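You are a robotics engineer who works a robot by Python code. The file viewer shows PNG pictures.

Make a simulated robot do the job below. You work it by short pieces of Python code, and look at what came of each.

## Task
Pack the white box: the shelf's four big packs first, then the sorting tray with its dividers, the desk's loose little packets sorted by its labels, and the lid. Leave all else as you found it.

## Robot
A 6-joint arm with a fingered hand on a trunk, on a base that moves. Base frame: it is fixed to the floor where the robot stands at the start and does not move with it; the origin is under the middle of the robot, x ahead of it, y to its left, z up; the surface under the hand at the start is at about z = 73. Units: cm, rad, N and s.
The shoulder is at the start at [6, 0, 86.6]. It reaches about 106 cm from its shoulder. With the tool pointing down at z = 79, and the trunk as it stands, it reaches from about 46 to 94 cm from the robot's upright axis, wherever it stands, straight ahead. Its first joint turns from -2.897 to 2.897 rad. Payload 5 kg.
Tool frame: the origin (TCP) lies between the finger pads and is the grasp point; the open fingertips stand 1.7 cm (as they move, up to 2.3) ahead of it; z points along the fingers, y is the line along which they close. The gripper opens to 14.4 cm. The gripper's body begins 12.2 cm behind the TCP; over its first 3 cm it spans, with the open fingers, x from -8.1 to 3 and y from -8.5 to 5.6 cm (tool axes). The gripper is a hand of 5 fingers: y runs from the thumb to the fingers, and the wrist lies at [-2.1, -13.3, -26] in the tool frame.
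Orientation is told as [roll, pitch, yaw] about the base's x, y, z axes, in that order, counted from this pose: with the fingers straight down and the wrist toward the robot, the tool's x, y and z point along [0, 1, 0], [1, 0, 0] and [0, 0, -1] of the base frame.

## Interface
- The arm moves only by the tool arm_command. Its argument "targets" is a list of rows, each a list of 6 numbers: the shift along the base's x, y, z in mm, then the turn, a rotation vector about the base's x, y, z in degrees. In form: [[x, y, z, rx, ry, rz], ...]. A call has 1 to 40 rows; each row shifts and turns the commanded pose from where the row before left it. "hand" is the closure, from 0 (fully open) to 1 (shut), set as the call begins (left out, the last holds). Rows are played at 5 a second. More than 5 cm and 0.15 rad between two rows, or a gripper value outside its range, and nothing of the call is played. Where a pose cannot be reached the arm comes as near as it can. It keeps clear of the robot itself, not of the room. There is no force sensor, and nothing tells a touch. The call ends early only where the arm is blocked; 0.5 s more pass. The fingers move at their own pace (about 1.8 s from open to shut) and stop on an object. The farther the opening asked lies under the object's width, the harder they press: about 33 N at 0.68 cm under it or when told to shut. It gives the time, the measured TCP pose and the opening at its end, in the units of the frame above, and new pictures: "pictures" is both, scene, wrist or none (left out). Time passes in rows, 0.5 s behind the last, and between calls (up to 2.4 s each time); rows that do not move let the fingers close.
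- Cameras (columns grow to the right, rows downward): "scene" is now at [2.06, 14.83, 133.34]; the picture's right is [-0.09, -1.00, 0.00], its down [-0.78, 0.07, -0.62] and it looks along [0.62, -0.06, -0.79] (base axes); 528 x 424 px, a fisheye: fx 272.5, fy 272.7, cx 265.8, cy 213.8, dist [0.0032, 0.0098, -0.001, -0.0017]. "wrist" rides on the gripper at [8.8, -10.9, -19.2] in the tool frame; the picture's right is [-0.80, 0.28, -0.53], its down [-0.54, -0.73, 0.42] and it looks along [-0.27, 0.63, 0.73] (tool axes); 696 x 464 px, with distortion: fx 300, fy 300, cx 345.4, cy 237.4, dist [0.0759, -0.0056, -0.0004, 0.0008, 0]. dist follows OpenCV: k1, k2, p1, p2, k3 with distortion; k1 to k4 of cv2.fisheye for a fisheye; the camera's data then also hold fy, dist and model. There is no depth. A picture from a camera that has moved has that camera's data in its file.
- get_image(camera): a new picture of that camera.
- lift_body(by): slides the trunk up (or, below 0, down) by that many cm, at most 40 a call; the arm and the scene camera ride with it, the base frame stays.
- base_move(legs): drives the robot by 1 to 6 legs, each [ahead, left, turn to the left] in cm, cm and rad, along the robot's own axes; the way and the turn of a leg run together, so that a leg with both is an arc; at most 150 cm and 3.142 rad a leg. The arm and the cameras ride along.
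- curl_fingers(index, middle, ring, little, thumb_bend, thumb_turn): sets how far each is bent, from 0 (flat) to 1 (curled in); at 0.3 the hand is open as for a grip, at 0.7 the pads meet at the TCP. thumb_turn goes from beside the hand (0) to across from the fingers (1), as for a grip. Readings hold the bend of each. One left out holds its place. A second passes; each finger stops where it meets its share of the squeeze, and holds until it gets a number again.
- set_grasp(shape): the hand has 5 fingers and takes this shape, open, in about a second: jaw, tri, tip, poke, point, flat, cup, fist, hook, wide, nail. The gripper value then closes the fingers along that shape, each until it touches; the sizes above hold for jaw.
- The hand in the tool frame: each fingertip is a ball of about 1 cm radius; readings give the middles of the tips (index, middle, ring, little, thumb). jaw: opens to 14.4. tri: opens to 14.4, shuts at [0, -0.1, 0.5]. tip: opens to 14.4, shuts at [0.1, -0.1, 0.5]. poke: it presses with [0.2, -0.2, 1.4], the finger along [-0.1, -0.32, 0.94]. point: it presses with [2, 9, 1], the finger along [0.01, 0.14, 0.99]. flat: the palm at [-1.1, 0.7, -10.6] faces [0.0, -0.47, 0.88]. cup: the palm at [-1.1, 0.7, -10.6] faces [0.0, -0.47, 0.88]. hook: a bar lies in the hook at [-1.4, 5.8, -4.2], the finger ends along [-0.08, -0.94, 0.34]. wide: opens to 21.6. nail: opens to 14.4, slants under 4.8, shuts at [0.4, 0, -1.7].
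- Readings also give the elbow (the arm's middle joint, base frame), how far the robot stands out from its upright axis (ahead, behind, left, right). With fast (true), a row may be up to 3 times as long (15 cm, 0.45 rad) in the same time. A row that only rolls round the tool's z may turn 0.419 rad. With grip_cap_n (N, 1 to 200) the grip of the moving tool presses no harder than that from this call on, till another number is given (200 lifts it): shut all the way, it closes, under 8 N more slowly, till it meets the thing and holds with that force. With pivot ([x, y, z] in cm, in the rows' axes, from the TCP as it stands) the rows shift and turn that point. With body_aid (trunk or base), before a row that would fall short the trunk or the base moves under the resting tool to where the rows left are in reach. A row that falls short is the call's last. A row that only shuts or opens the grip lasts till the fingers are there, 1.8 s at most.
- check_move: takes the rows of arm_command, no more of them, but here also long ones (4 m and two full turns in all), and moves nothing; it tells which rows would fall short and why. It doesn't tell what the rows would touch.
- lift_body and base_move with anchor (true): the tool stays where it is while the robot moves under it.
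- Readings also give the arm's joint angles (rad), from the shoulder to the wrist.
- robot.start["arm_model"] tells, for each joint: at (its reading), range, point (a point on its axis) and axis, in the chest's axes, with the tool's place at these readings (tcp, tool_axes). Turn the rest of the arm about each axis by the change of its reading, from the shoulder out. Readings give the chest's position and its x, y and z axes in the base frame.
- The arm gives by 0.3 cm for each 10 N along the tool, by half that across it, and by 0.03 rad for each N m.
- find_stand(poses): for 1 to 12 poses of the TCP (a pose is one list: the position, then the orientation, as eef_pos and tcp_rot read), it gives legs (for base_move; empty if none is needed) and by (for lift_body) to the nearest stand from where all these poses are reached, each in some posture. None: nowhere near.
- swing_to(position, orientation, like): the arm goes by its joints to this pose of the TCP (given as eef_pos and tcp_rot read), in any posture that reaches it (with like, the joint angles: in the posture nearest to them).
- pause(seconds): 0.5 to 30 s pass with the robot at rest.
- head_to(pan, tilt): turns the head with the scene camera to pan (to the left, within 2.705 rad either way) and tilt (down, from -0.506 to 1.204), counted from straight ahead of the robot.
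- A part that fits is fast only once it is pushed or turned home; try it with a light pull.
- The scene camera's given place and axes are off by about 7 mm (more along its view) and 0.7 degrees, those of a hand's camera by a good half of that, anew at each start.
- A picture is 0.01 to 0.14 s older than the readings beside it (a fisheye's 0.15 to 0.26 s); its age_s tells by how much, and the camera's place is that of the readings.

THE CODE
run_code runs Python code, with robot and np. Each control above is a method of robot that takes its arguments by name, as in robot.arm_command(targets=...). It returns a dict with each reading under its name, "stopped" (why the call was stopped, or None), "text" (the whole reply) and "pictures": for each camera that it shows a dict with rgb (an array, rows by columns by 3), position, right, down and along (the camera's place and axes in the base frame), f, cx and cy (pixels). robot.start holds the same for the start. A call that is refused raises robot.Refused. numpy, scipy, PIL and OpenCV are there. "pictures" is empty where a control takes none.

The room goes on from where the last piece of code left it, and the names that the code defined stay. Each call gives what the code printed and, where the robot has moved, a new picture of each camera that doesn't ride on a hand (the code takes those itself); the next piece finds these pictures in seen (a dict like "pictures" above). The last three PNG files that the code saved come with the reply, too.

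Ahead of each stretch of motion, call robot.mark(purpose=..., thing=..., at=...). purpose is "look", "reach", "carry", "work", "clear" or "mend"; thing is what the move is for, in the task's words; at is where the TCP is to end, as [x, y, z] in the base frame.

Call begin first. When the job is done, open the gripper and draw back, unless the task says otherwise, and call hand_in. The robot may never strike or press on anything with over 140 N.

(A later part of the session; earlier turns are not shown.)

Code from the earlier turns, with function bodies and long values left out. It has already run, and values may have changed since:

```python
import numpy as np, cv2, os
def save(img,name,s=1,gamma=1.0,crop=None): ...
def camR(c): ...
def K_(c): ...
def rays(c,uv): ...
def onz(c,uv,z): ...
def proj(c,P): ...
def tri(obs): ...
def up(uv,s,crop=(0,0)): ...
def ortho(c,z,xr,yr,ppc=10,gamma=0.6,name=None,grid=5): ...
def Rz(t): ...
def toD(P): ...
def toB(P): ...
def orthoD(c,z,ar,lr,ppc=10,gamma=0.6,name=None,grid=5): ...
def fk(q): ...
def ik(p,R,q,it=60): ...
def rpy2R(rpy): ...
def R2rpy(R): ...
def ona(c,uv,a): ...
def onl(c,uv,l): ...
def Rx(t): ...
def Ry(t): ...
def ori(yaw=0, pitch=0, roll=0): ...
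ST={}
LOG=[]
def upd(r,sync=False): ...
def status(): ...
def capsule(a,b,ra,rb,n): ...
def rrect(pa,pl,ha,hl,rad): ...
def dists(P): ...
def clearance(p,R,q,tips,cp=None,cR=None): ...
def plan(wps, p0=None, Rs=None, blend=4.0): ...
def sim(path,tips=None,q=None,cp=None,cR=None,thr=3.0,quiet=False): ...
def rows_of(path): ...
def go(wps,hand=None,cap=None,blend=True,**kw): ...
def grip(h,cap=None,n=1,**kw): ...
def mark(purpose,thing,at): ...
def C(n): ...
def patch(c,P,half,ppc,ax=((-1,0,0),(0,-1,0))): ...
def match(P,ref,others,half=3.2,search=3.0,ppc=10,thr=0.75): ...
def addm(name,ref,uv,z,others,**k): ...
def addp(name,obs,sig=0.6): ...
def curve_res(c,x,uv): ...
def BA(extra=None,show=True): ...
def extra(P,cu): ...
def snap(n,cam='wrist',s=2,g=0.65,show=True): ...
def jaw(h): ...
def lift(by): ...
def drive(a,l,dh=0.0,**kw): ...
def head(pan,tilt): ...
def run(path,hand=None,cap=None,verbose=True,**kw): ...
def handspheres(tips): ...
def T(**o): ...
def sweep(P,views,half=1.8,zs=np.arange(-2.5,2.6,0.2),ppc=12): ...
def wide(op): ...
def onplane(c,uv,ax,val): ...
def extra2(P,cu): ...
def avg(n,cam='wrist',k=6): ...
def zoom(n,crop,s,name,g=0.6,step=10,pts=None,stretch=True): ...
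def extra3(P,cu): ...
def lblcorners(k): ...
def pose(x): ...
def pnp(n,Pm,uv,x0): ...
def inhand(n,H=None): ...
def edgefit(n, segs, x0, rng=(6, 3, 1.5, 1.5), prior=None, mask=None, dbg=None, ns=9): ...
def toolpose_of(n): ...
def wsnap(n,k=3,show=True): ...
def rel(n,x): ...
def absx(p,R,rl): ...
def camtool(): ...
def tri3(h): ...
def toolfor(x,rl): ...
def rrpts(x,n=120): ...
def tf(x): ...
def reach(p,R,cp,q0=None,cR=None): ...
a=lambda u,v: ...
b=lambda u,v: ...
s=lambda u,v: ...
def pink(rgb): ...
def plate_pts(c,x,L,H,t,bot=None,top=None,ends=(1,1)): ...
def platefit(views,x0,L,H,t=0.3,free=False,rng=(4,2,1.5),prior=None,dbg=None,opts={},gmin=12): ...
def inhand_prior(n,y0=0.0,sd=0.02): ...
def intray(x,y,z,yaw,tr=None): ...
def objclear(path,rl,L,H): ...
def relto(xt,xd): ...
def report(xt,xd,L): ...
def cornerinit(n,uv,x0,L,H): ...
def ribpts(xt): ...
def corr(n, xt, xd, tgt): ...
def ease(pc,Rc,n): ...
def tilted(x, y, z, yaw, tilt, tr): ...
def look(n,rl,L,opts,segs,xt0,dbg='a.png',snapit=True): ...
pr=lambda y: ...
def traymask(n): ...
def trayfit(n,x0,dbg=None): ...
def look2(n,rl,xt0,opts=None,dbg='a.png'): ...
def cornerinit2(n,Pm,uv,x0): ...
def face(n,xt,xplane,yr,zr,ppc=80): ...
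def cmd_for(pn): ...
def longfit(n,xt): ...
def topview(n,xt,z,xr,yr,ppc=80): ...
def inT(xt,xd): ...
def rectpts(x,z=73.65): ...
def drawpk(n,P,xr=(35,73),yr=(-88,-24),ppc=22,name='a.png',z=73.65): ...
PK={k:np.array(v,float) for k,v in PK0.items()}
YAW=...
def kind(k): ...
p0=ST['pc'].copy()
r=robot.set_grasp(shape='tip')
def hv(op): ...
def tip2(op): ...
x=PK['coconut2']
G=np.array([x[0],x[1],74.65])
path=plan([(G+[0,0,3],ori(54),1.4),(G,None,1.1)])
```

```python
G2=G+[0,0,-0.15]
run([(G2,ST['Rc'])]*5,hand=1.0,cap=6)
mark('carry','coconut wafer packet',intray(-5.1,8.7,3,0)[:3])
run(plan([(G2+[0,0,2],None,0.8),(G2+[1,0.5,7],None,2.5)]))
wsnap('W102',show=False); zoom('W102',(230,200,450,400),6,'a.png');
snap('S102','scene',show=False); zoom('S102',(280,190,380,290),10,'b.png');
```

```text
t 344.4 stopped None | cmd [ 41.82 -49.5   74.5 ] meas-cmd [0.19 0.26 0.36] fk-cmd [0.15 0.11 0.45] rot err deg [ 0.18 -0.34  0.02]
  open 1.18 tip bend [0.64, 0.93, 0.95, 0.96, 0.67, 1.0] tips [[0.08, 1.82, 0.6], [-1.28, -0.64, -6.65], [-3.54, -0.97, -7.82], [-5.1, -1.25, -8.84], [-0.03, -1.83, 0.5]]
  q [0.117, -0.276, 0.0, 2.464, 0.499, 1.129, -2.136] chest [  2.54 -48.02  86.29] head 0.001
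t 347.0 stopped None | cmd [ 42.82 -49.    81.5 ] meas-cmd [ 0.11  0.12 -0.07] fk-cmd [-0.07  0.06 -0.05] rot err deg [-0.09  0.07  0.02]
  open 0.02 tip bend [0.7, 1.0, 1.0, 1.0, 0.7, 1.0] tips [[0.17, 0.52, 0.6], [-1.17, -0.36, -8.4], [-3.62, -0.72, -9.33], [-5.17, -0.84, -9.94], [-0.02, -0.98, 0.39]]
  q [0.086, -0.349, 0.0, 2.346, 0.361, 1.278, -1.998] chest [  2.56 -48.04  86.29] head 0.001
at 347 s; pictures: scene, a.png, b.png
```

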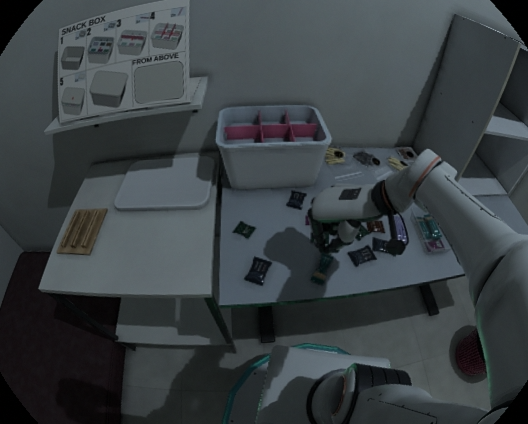

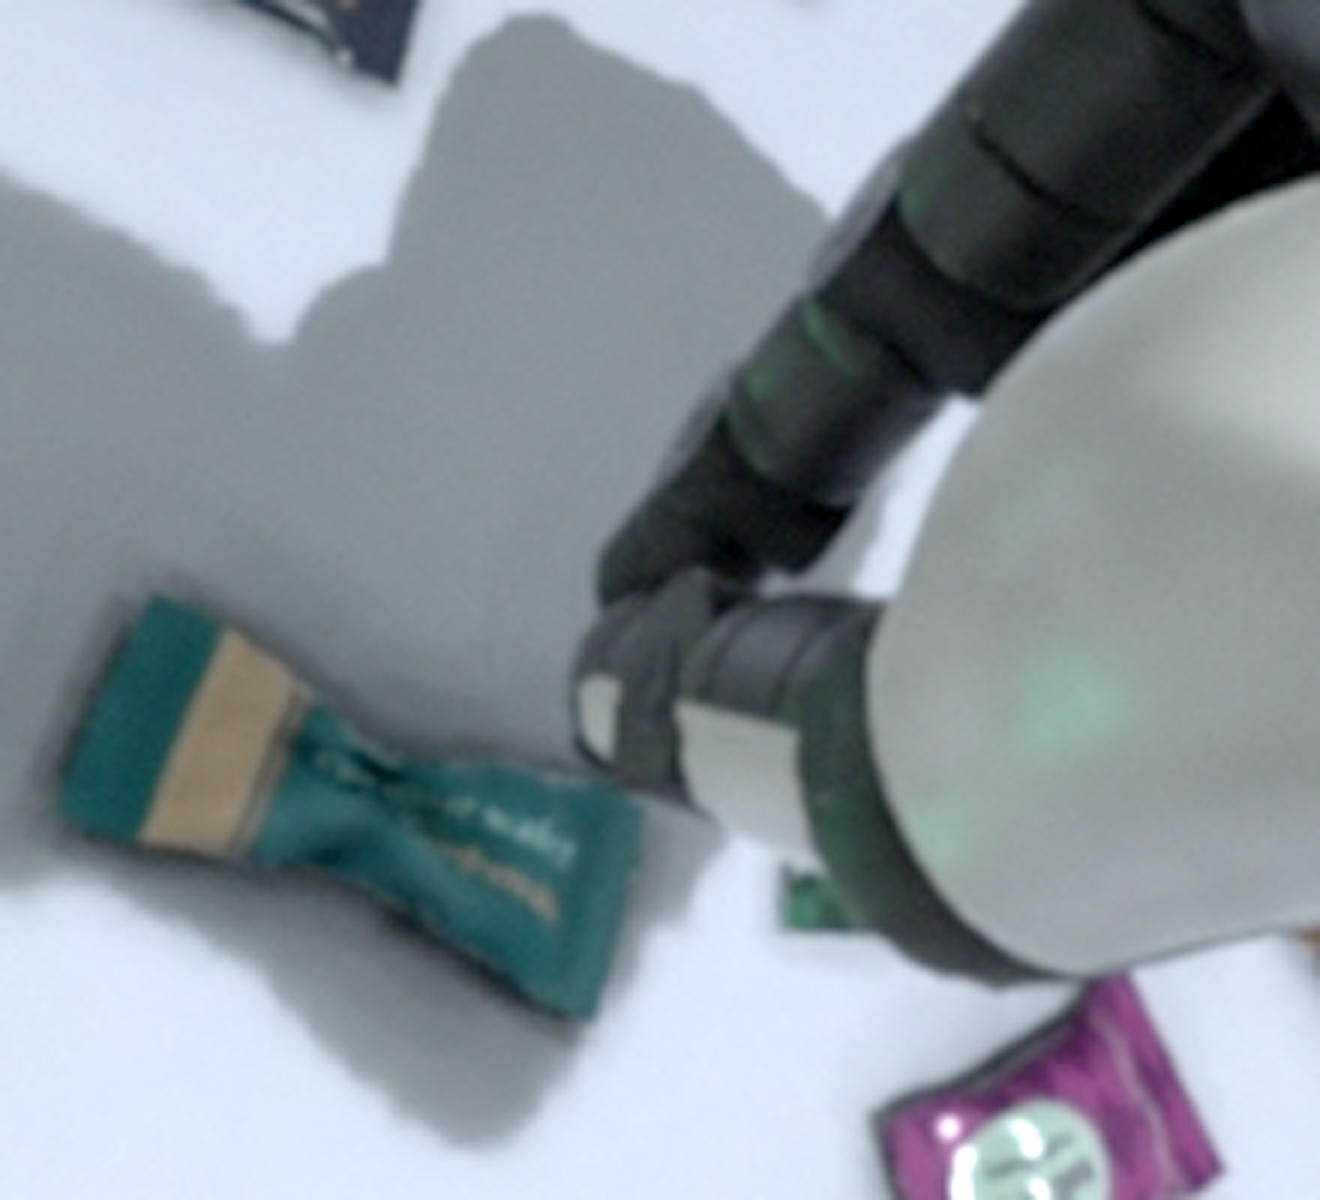

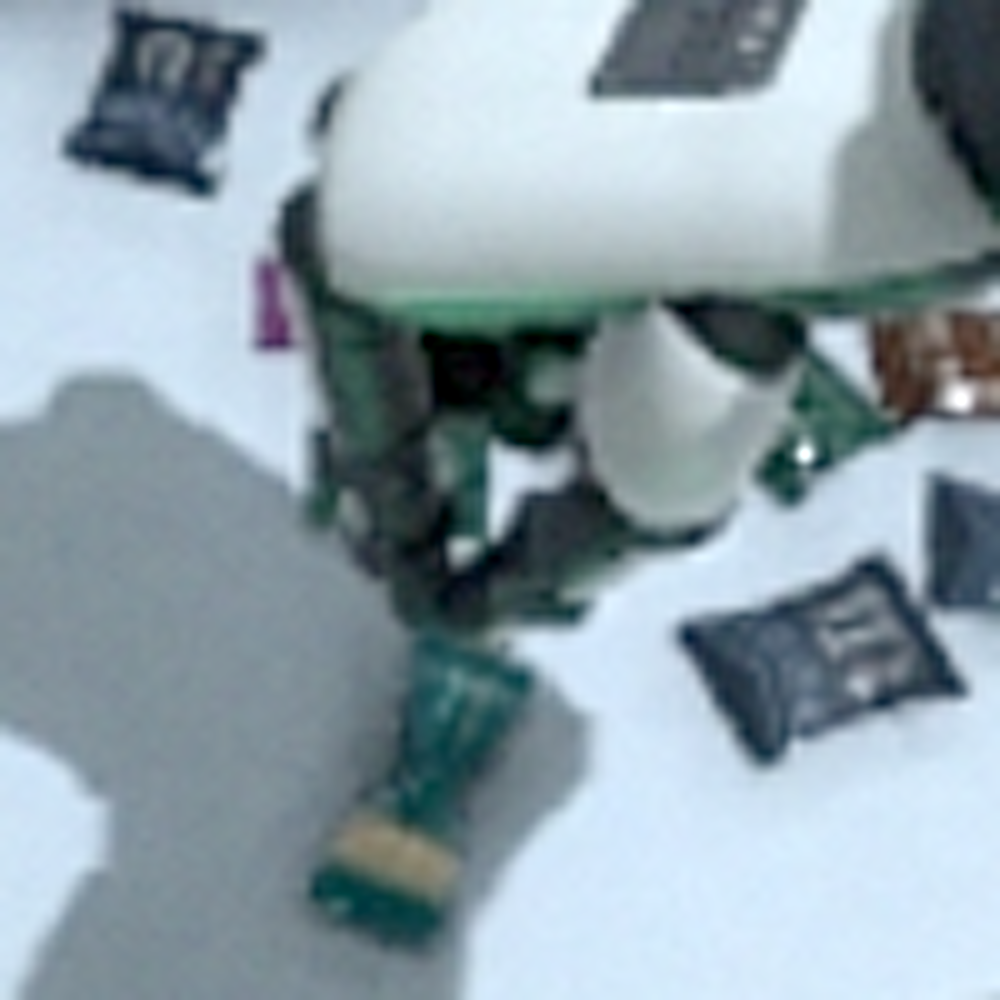

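```python
wsnap('W103',k=6,show=False); zoom('W103',(230,280,350,390),11,'a.png');
ortho(C('W103'),73.7,(35,49),(-56,-43),60,0.55,'b.png',grid=1);
for l_ in LOG[-5:]: print(l_[0],l_[1],l_[3]-l_[1],l_[5]-l_[1])
```

```text
336.8 [ 41.99 -49.75  85.08] [ 0.03 -0.01 -0.15] [-0.03  0.01  0.15]
337.7 [ 41.99 -49.75  85.08] [ 0.03  0.   -0.17] [-0.04  0.03  0.08]
342.9 [ 41.82 -49.5   74.65] [ 0.02 -0.02  0.15] [-0.07  0.04  0.2 ]
344.4 [ 41.82 -49.5   74.5 ] [0.19 0.26 0.36] [0.15 0.11 0.45]
347.0 [ 42.82 -49.    81.5 ] [ 0.11  0.12 -0.07] [-0.07  0.06 -0.05]
at 347 s; pictures: a.png, b.png
```

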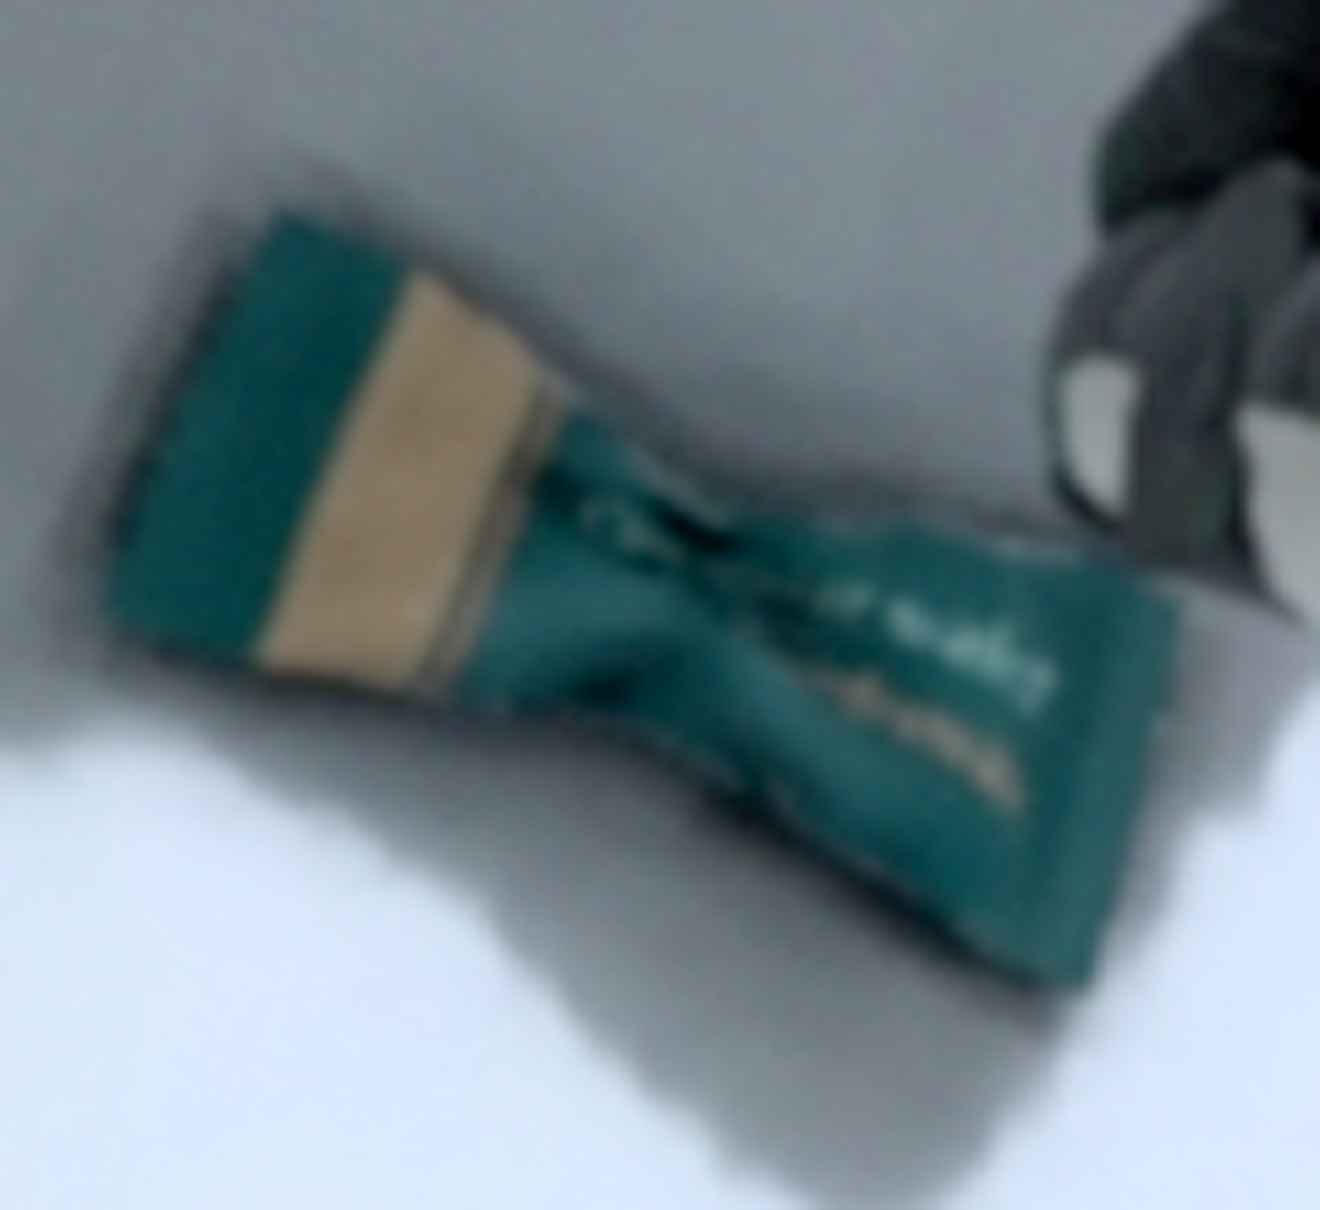

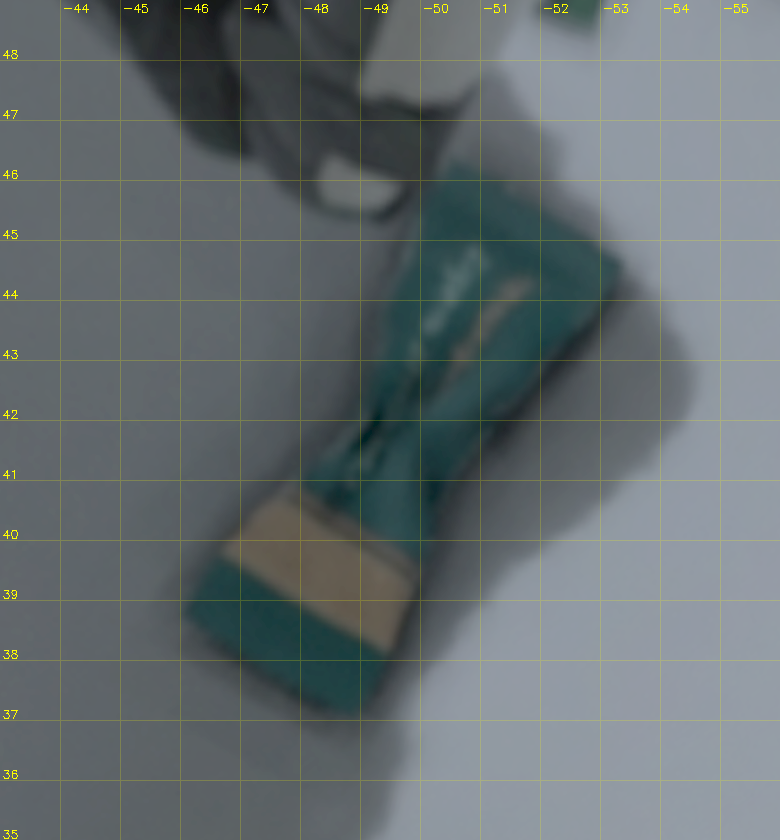

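```python
G=np.array([41.7,-49.7,74.6]); R_=ori(60)
path=plan([(G+[0,0,3],R_,1.6),(G,None,1.0)])
mark('mend','coconut wafer packet',G)
run(path,hand=hv(4.3),cap=2)
run([(G,R_)]*4,hand=hv(2.1),cap=2)
wsnap('W104',show=False); zoom('W104',(230,200,450,400),6,'a.png');
```

```text
t 348.9 stopped None | cmd [ 41.7 -49.7  74.6] meas-cmd [0.06 0.13 0.1 ] fk-cmd [0.06 0.08 0.26] rot err deg [-0.04  0.16  0.2 ]
  open 4.37 tip bend [0.58, 0.93, 0.95, 0.96, 0.58, 1.0] tips [[-0.02, 3.17, 0.46], [-1.27, -0.52, -6.74], [-3.62, -0.99, -7.89], [-5.07, -1.05, -8.81], [-0.06, -3.32, 0.42]]
  q [0.119, -0.23, 0.0, 2.424, 0.443, 1.201, -2.231] chest [  2.54 -48.03  86.31] head 0.001
t 350.0 stopped None | cmd [ 41.7 -49.7  74.6] meas-cmd [0.1  0.13 0.05] fk-cmd [0.1  0.07 0.25] rot err deg [-0.03 -0.05  0.09]
  open 3.15 tip bend [0.63, 0.95, 0.97, 0.98, 0.62, 1.0] tips [[0.04, 2.33, 0.48], [-1.3, -0.54, -7.29], [-3.62, -0.93, -8.35], [-5.19, -1.09, -9.21], [-0.03, -2.46, 0.35]]
  q [0.12, -0.232, 0.0, 2.426, 0.447, 1.199, -2.234] chest [  2.55 -48.04  86.29] head 0.001
at 350 s; pictures: scene, a.png
```

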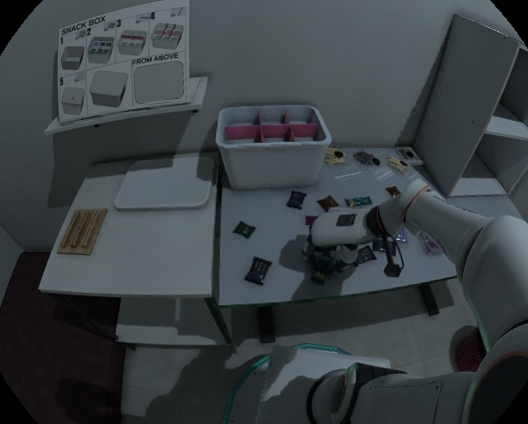

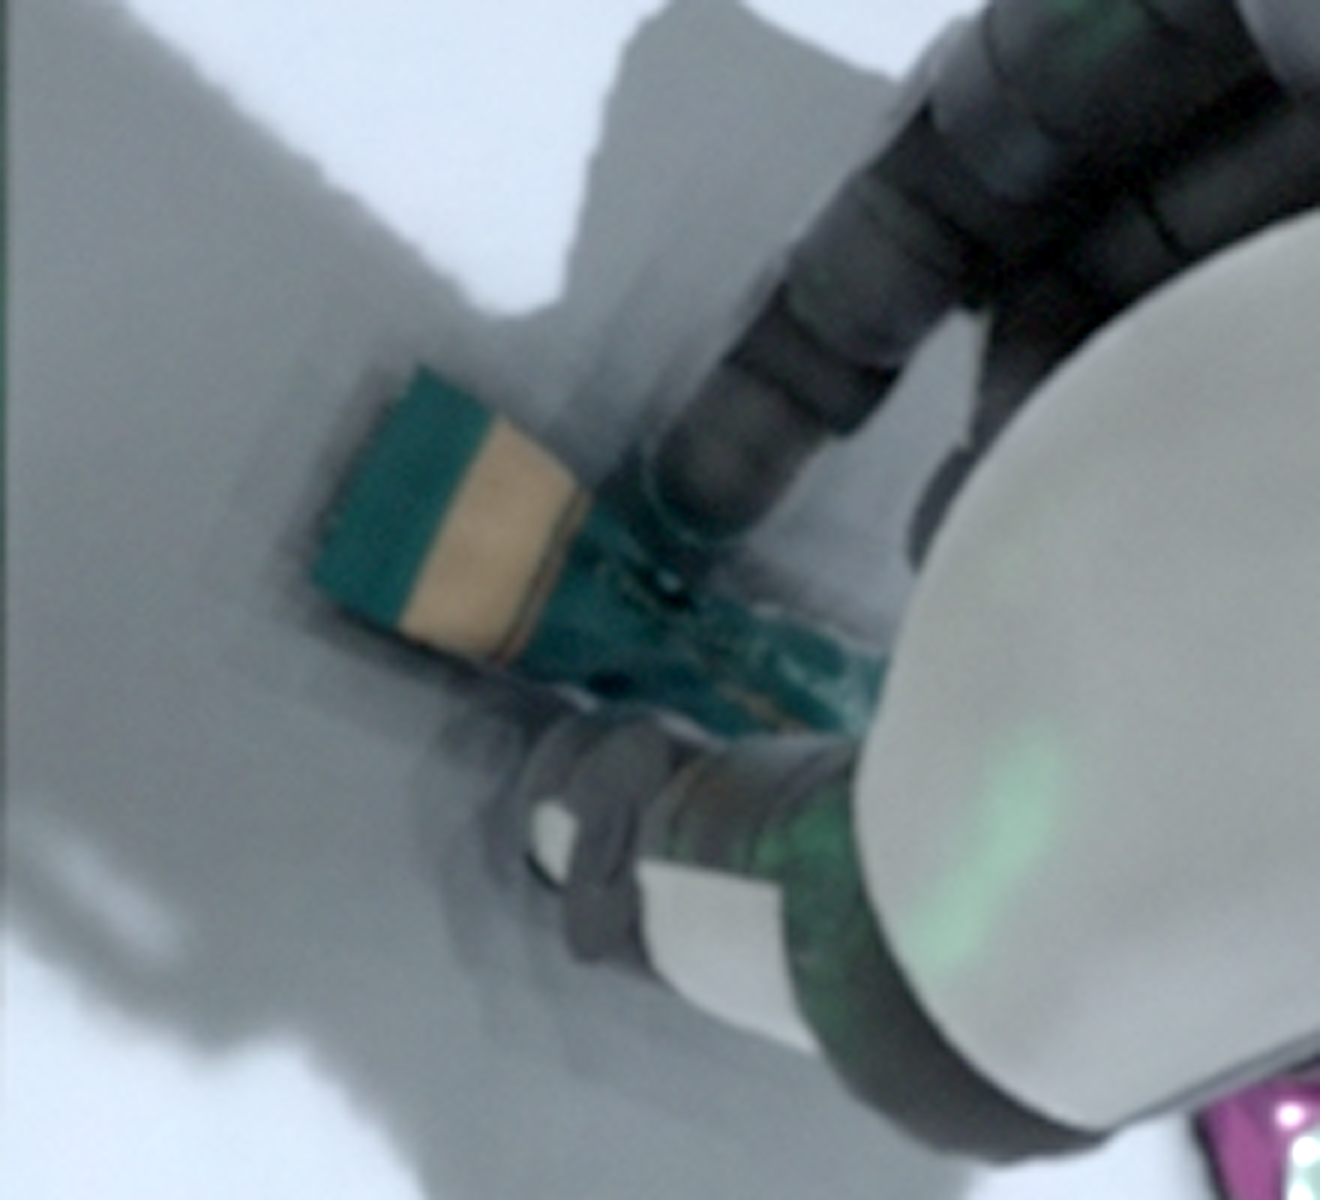

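```python
run([(G,R_)]*3)
wsnap('W105',k=1,show=False); zoom('W105',(230,200,450,400),6,'a.png');
run([(G+[0,0,z],R_) for z in (0.4,1.0,1.8)])
wsnap('W106',k=1,show=False); zoom('W106',(230,200,450,400),6,'b.png');
```

```text
t 350.7 stopped None | cmd [ 41.7 -49.7  74.6] meas-cmd [0.1  0.13 0.05] fk-cmd [0.1  0.07 0.25] rot err deg [-0.03 -0.05  0.09]
  open 3.13 tip bend [0.63, 0.95, 0.97, 0.98, 0.62, 1.0] tips [[0.04, 2.33, 0.48], [-1.24, -0.5, -7.25], [-3.46, -0.91, -8.34], [-5.19, -1.09, -9.21], [-0.03, -2.46, 0.35]]
  q [0.12, -0.232, 0.0, 2.426, 0.447, 1.199, -2.234] chest [  2.55 -48.04  86.29] head 0.001
t 351.9 stopped None | cmd [ 41.7 -49.7  76.4] meas-cmd [ 0.13 -0.06 -0.08] fk-cmd [ 0.03  0.06 -0.01] rot err deg [-0.17  0.16  0.09]
  open 2.26 tip bend [0.64, 0.93, 0.95, 0.96, 0.64, 1.0] tips [[0.11, 2.01, 0.5], [-1.14, -0.5, -6.86], [-3.57, -1.06, -7.93], [-5.13, -1.09, -8.82], [0.03, -1.99, 0.42]]
  q [0.12, -0.258, 0.0, 2.405, 0.41, 1.243, -2.21] chest [  2.56 -48.04  86.29] head 0.001
at 352 s; pictures: scene, a.png, b.png
```

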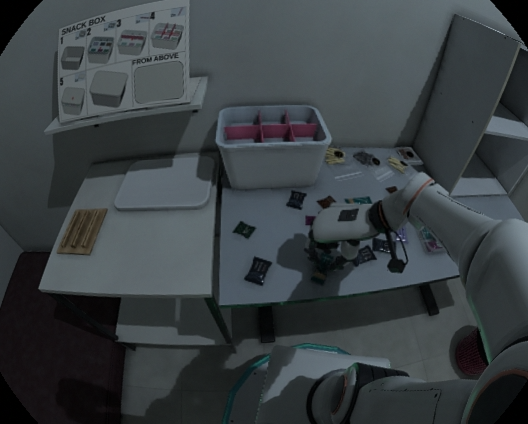

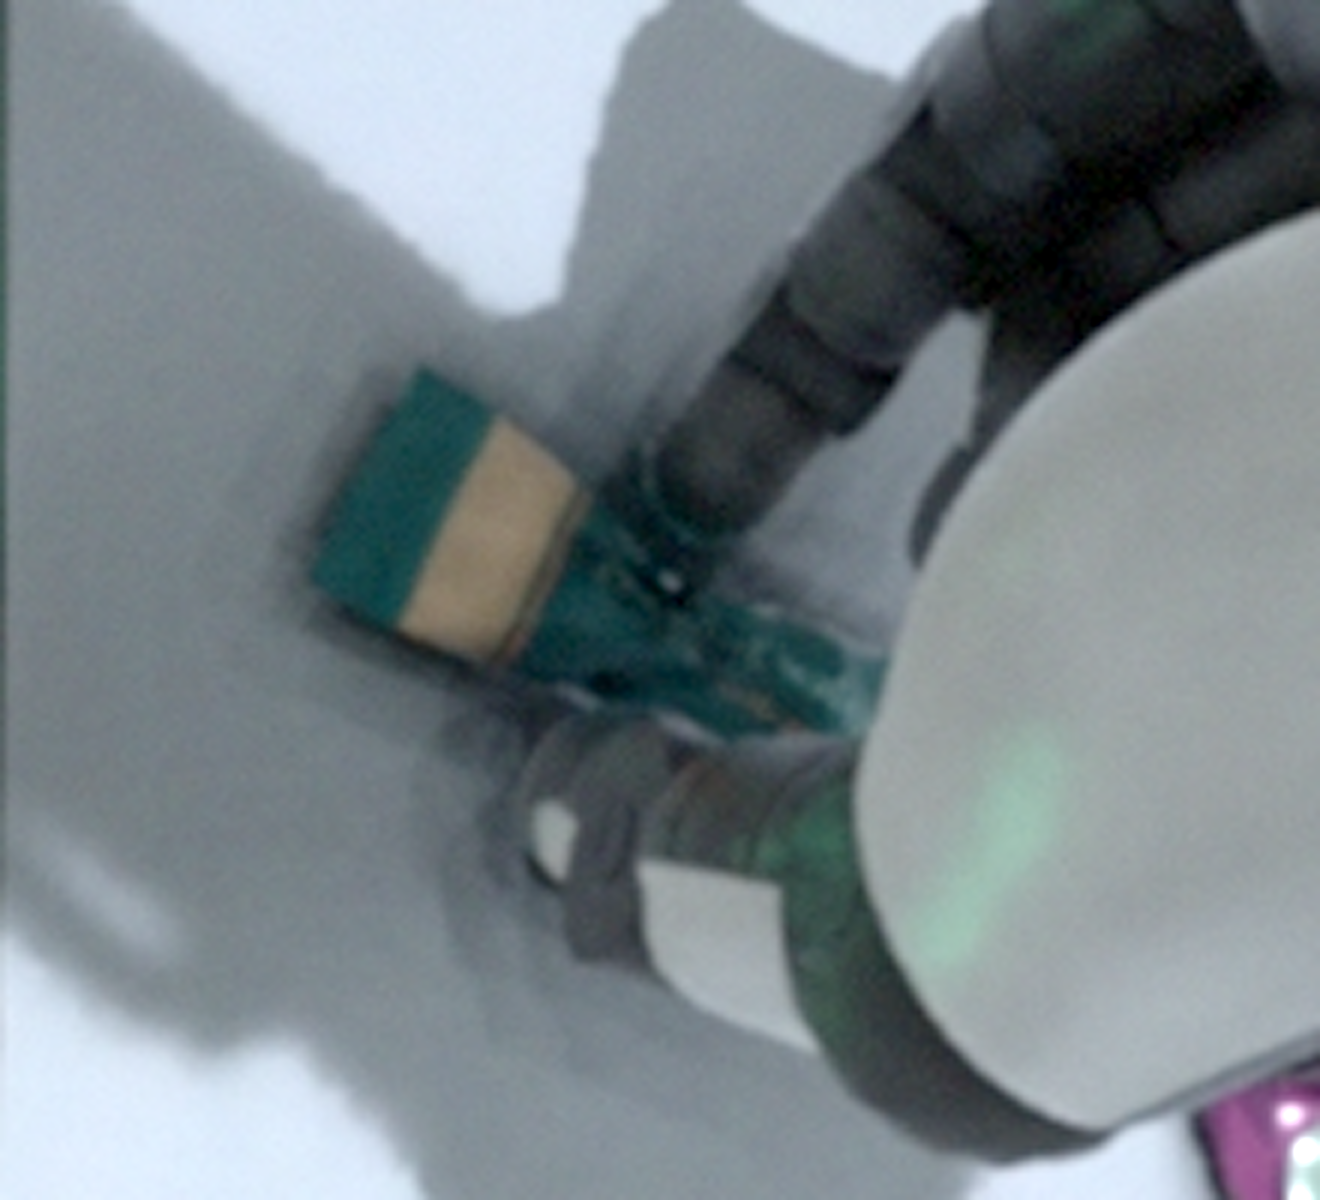

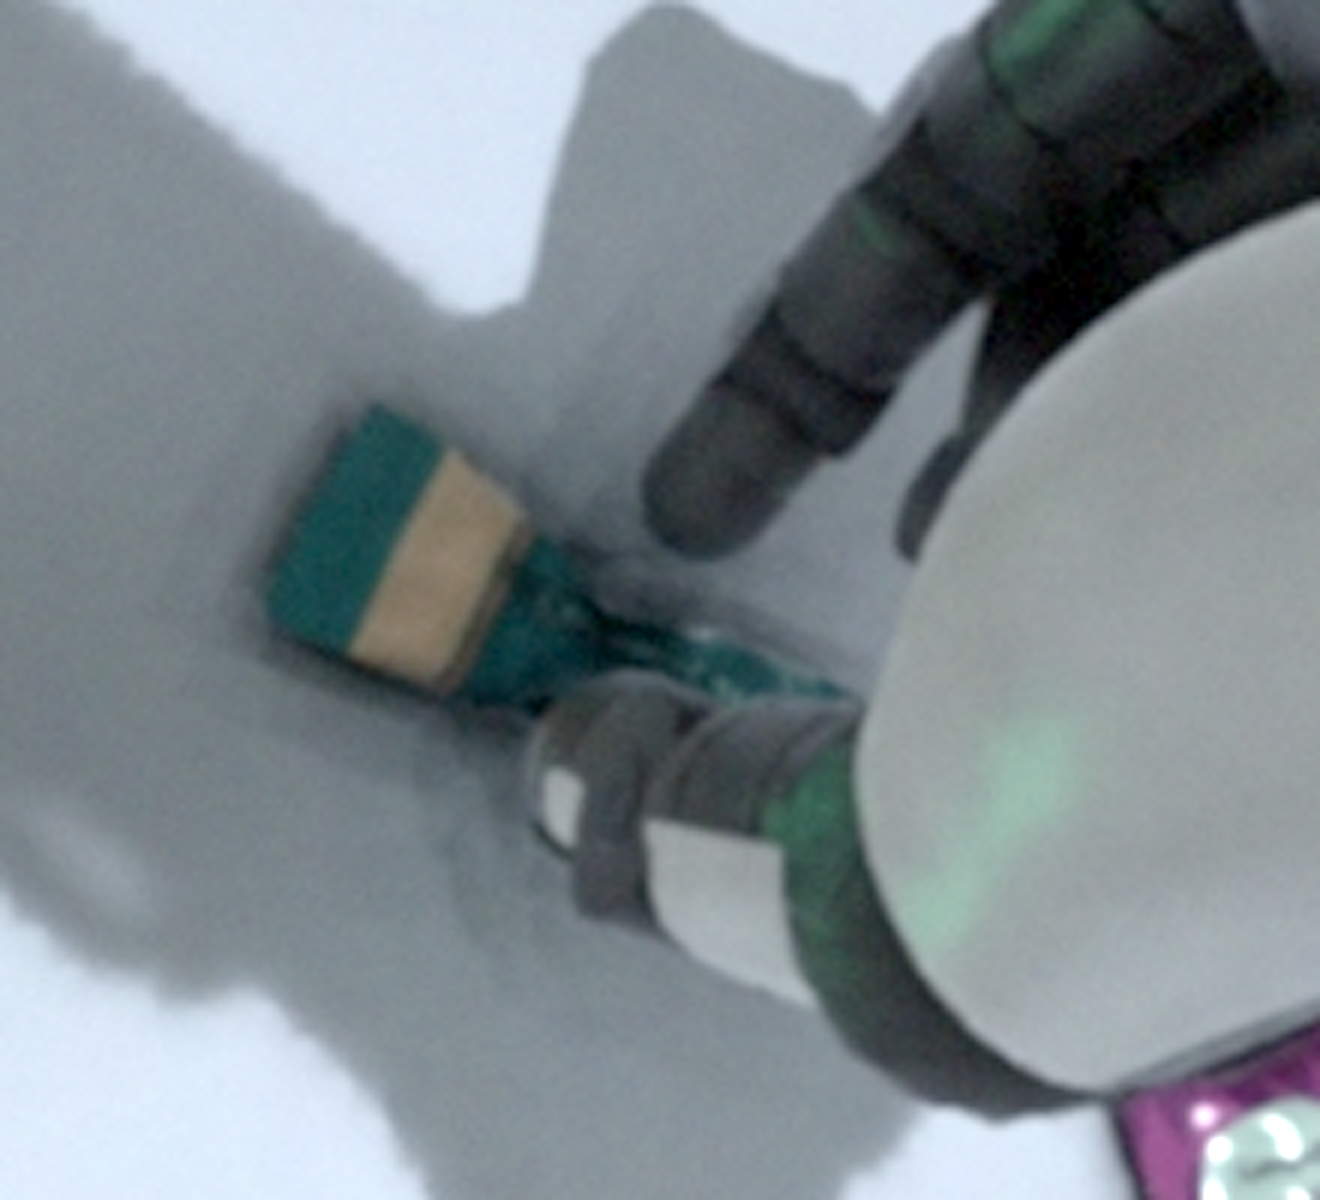

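```python
r=robot.set_grasp(shape='nail'); upd(r); status()
grip(hv(4.2),cap=30,n=1)
wsnap('W107',k=2,show=False); zoom('W107',(230,180,450,400),5,'a.png');
snap('S107','scene',show=False); zoom('S107',(280,200,380,300),10,'b.png');
```

```text
t 352.8 stopped None | cmd [ 41.7 -49.7  76.4] meas-cmd [ 0.14 -0.05 -0.04] fk-cmd [ 0.02  0.06 -0.  ] rot err deg [-0.07  0.11  0.09]
  open 13.61 nail bend [0.32, 0.93, 0.95, 0.96, 0.24, 0.98] tips [[-0.08, 7.84, 0.58], [-1.07, -0.48, -6.69], [-3.61, -0.94, -7.92], [-5.18, -1.1, -8.76], [0.01, -7.87, 0.35]]
  q [0.12, -0.258, 0.0, 2.405, 0.41, 1.243, -2.208] chest [  2.56 -48.04  86.29] head 0.001
t 355.4 stopped None | cmd [ 41.7 -49.7  76.4] meas-cmd [ 0.14 -0.05 -0.05] fk-cmd [ 0.02  0.06 -0.  ] rot err deg [-0.07  0.11  0.09]
  open 4.03 nail bend [0.7, 0.93, 0.95, 0.96, 0.48, 1.0] tips [[0.16, 3.05, -1.59], [-1.07, -0.48, -6.69], [-3.52, -0.98, -7.86], [-5.08, -1.12, -8.84], [0.16, -3.15, -1.79]]
  q [0.12, -0.258, 0.0, 2.405, 0.41, 1.243, -2.208] chest [  2.56 -48.04  86.29] head 0.001
at 355 s; pictures: scene, a.png, b.png
```

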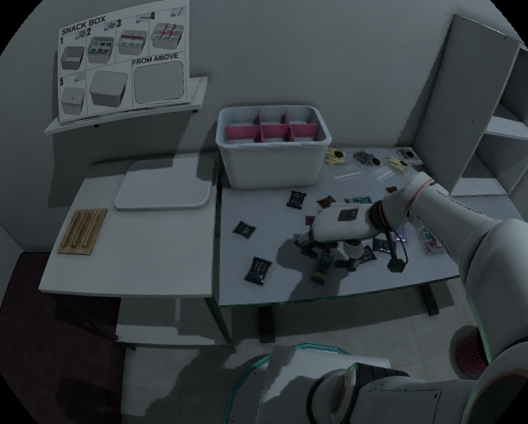

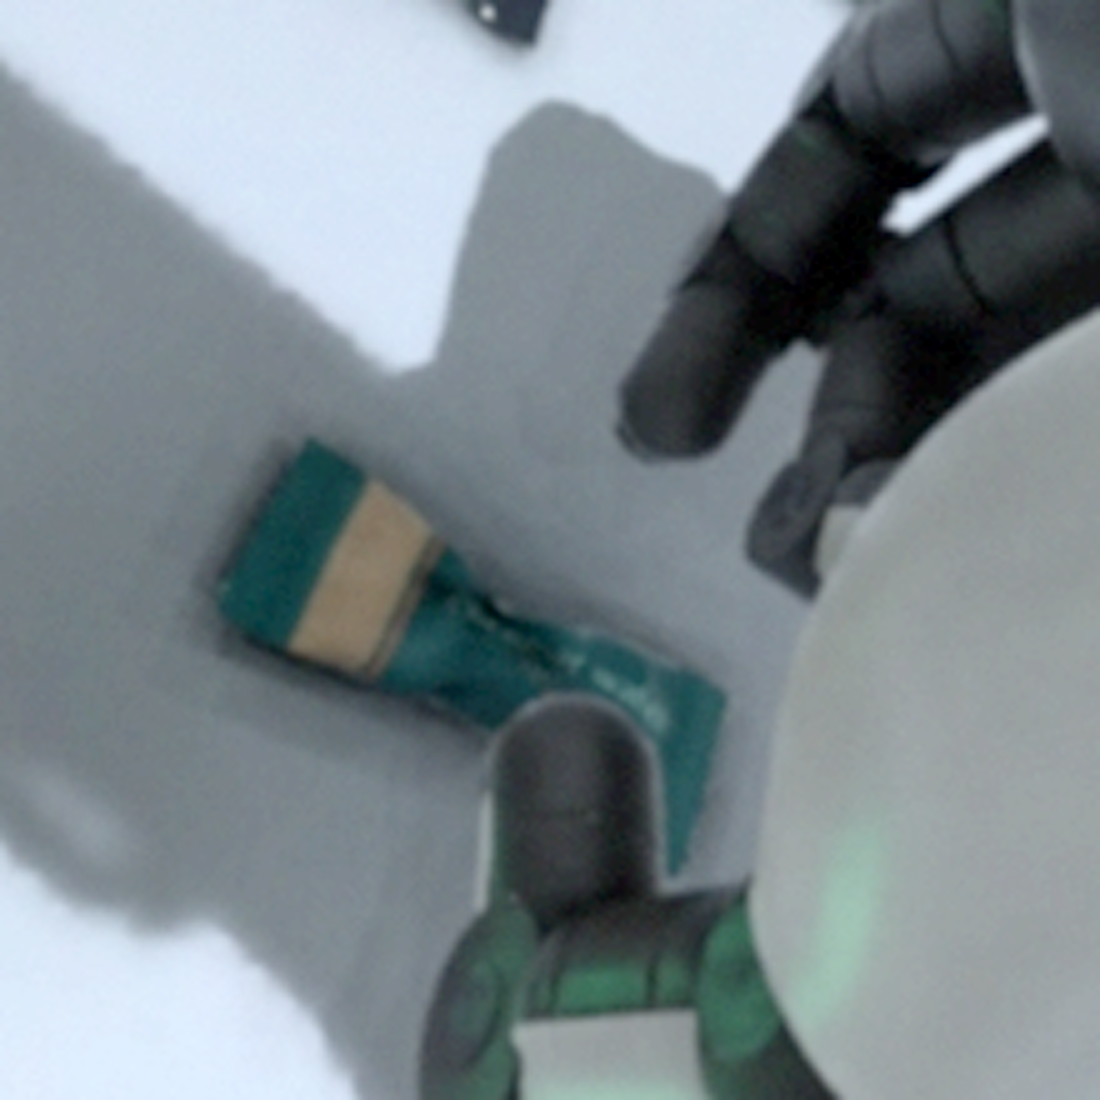

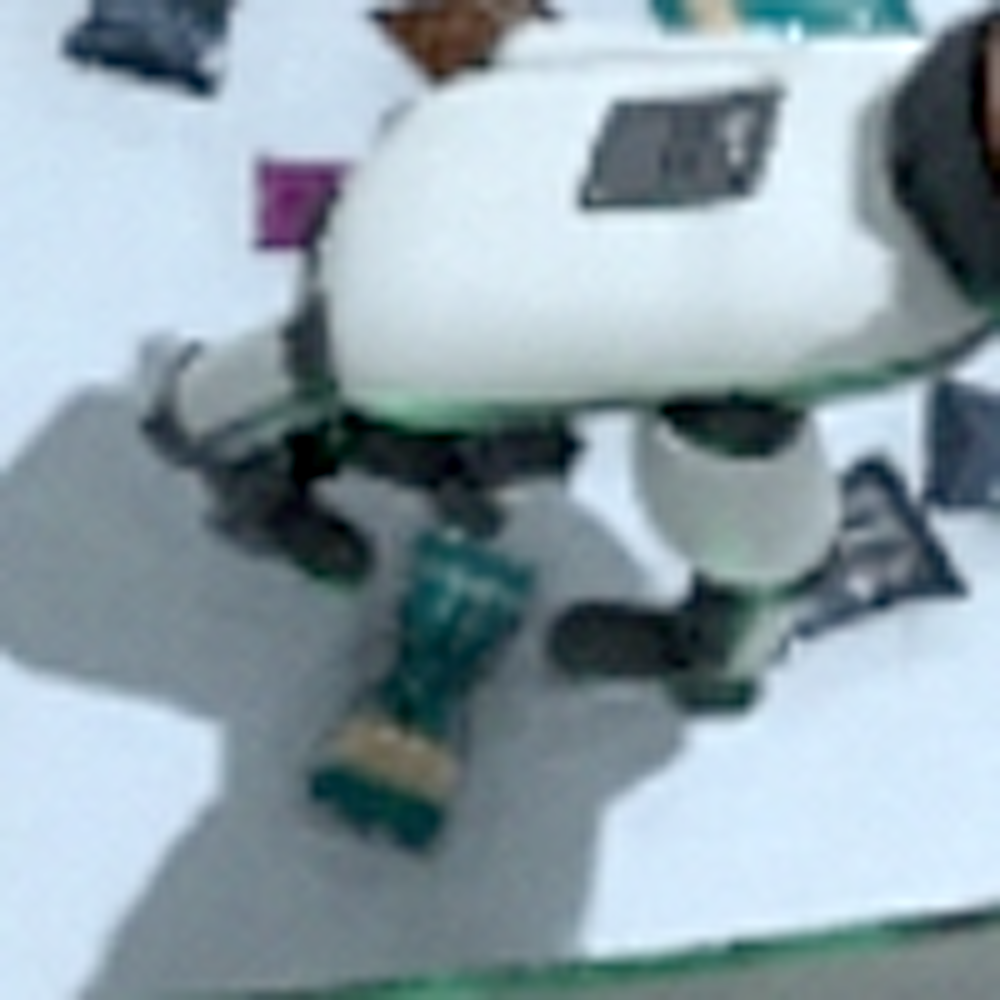

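```python
G=np.array([41.75,-49.75,72.35]); R_=ori(60)
mark('reach','coconut wafer packet',G)
run(plan([(G+[0,0,1],R_,1.2),(G,None,0.5)],blend=0))
wsnap('W108',k=1,show=False); zoom('W108',(230,180,450,400),5,'a.png');
run([(G,R_)]*3,hand=1.0,cap=5)
wsnap('W109',k=1,show=False); zoom('W109',(230,180,450,400),5,'b.png');
snap('S109','scene',show=False); zoom('S109',(280,210,380,310),10,'c.png');
```

```text
t 356.9 stopped None | cmd [ 41.75 -49.75  72.35] meas-cmd [0.12 0.07 0.05] fk-cmd [0.09 0.1  0.18] rot err deg [0.   0.   0.26]
  open 4.2 nail bend [0.7, 0.93, 0.95, 0.96, 0.48, 1.0] tips [[0.18, 3.09, -1.78], [-1.29, -0.49, -6.72], [-3.52, -0.98, -7.86], [-5.08, -1.12, -8.84], [0.16, -3.15, -1.79]]
  q [0.12, -0.185, 0.0, 2.45, 0.497, 1.141, -2.276] chest [  2.56 -48.04  86.29] head 0.001
t 359.4 stopped None | cmd [ 41.75 -49.75  72.35] meas-cmd [0.14 0.08 0.14] fk-cmd [0.11 0.14 0.23] rot err deg [-0.1   0.06  0.15]
  open 0.0 nail bend [0.75, 0.93, 0.95, 0.96, 0.55, 1.0] tips [[0.48, 0.92, -1.51], [-1.3, -0.6, -6.72], [-3.52, -0.98, -7.86], [-5.08, -1.12, -8.84], [0.37, -1.4, -1.65]]
  q [0.119, -0.185, 0.0, 2.449, 0.497, 1.141, -2.271] chest [  2.55 -48.03  86.29] head 0.001
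at 360 s; pictures: scene, a.png, b.png, c.png
```

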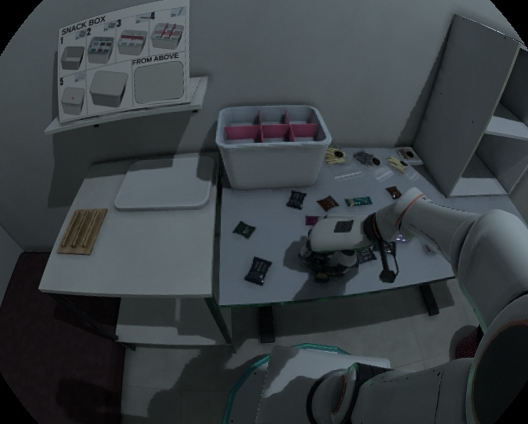

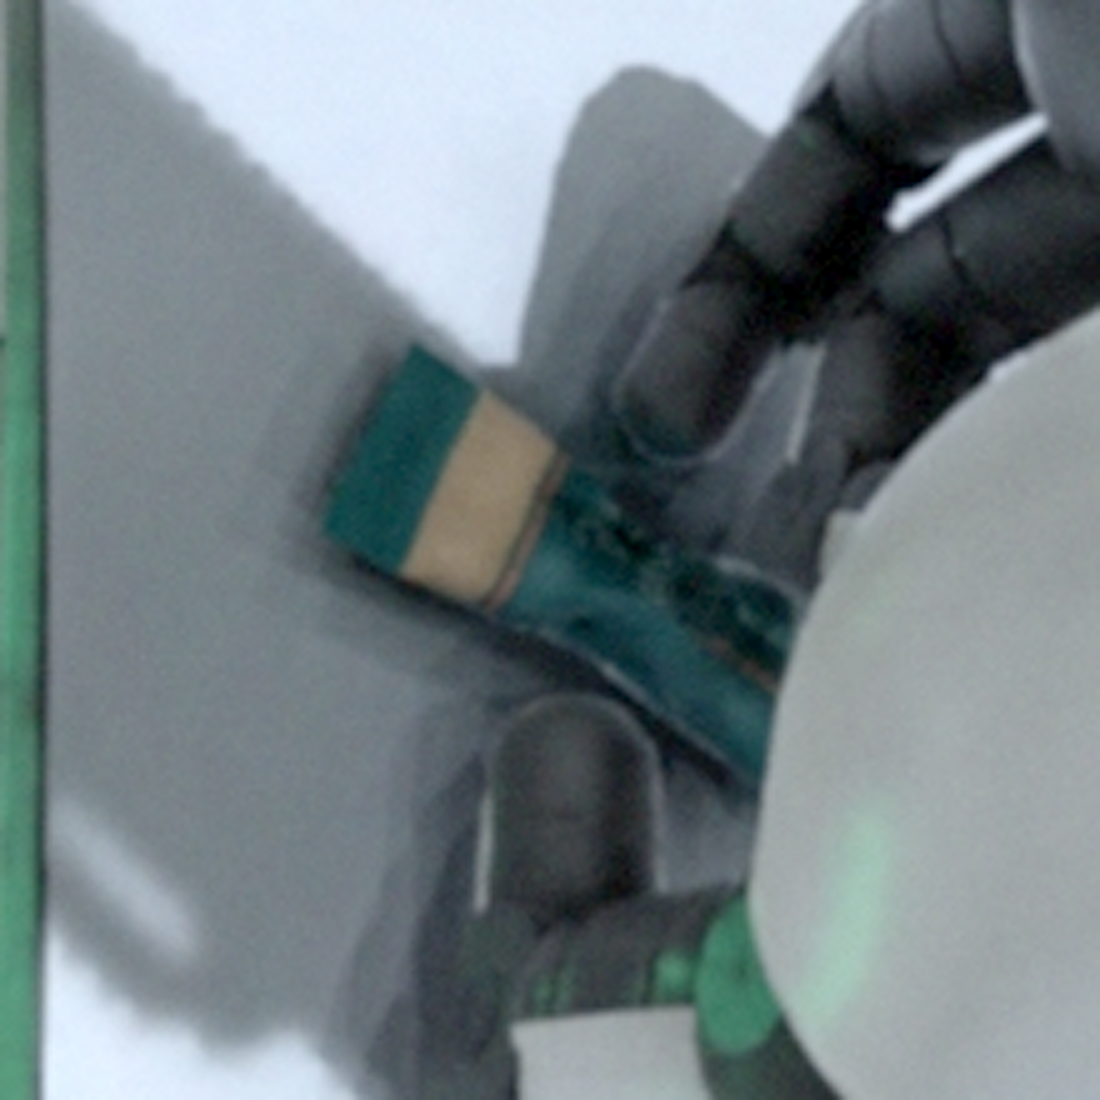

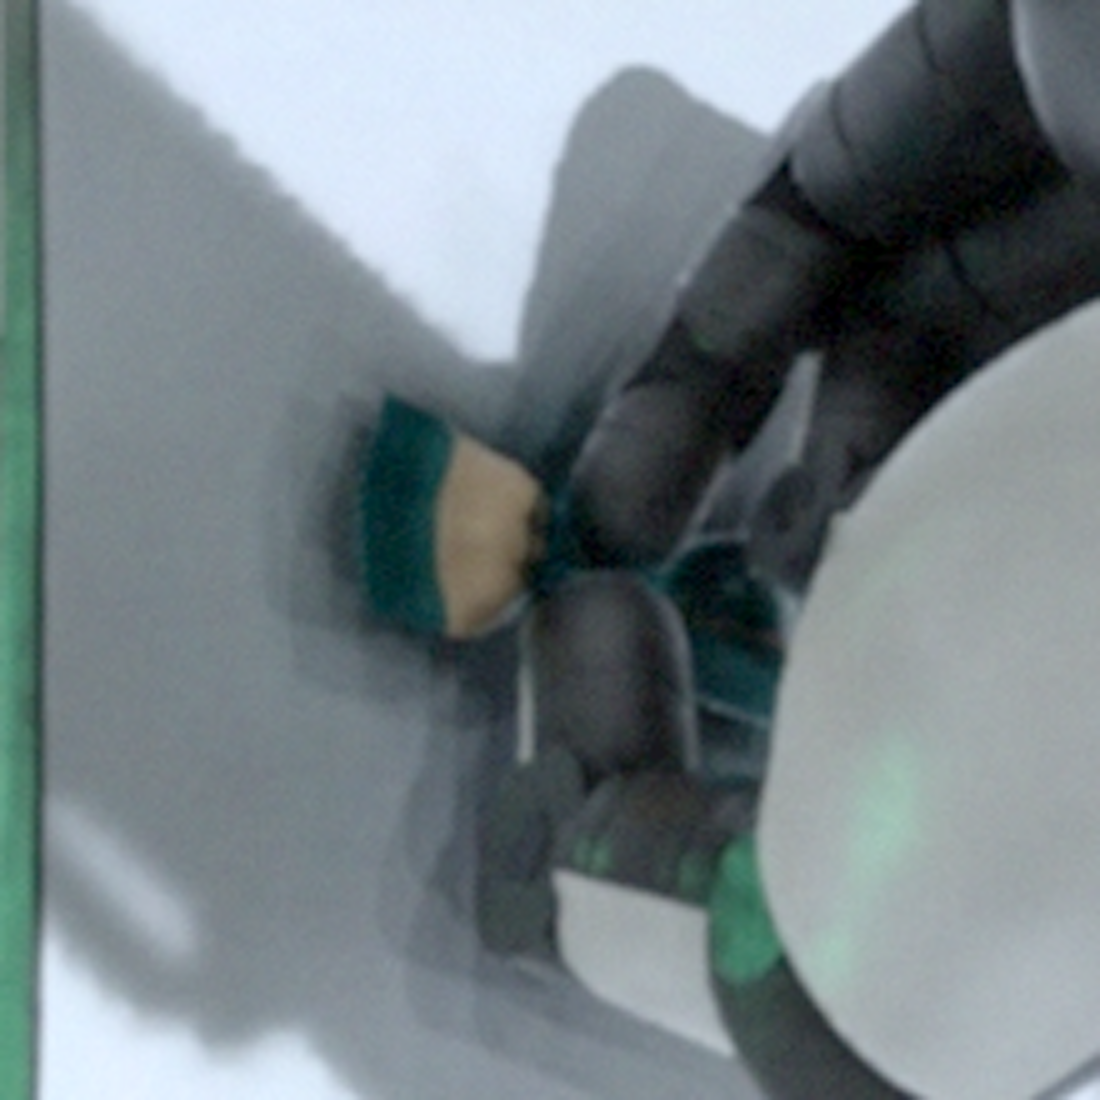

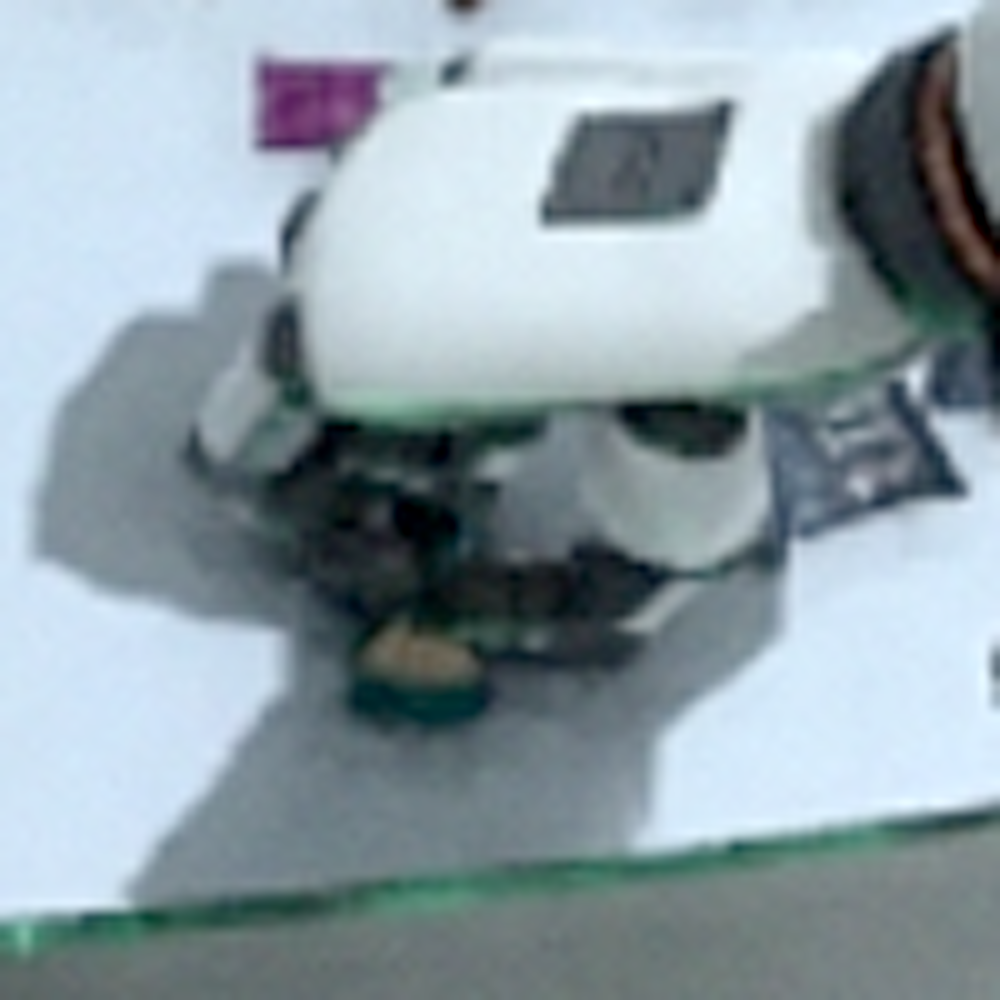

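```python
mark('carry','coconut wafer packet',intray(-5.1,8.7,3,0)[:3])
run([(G+[0,0,z],R_) for z in (0.5,1.3,2.1,3.0,4.2,5.5)])
wsnap('W110',k=2,show=False); zoom('W110',(230,180,450,400),5,'a.png');
snap('S110','scene',show=False); zoom('S110',(280,200,380,300),10,'b.png');
```

```text
t 361.8 stopped None | cmd [ 41.75 -49.75  77.85] meas-cmd [ 0.08  0.03 -0.05] fk-cmd [0.03 0.03 0.04] rot err deg [-0.16 -0.04  0.15]
  open 0.02 nail bend [0.75, 1.0, 1.0, 1.0, 0.55, 1.0] tips [[0.45, 0.91, -1.55], [-1.18, -0.36, -8.09], [-3.63, -0.76, -9.1], [-5.18, -0.8, -9.92], [0.37, -1.4, -1.65]]
  q [0.122, -0.281, 0.0, 2.384, 0.382, 1.281, -2.19] chest [  2.56 -48.04  86.29] head 0.001
at 363 s; pictures: scene, a.png, b.png
```

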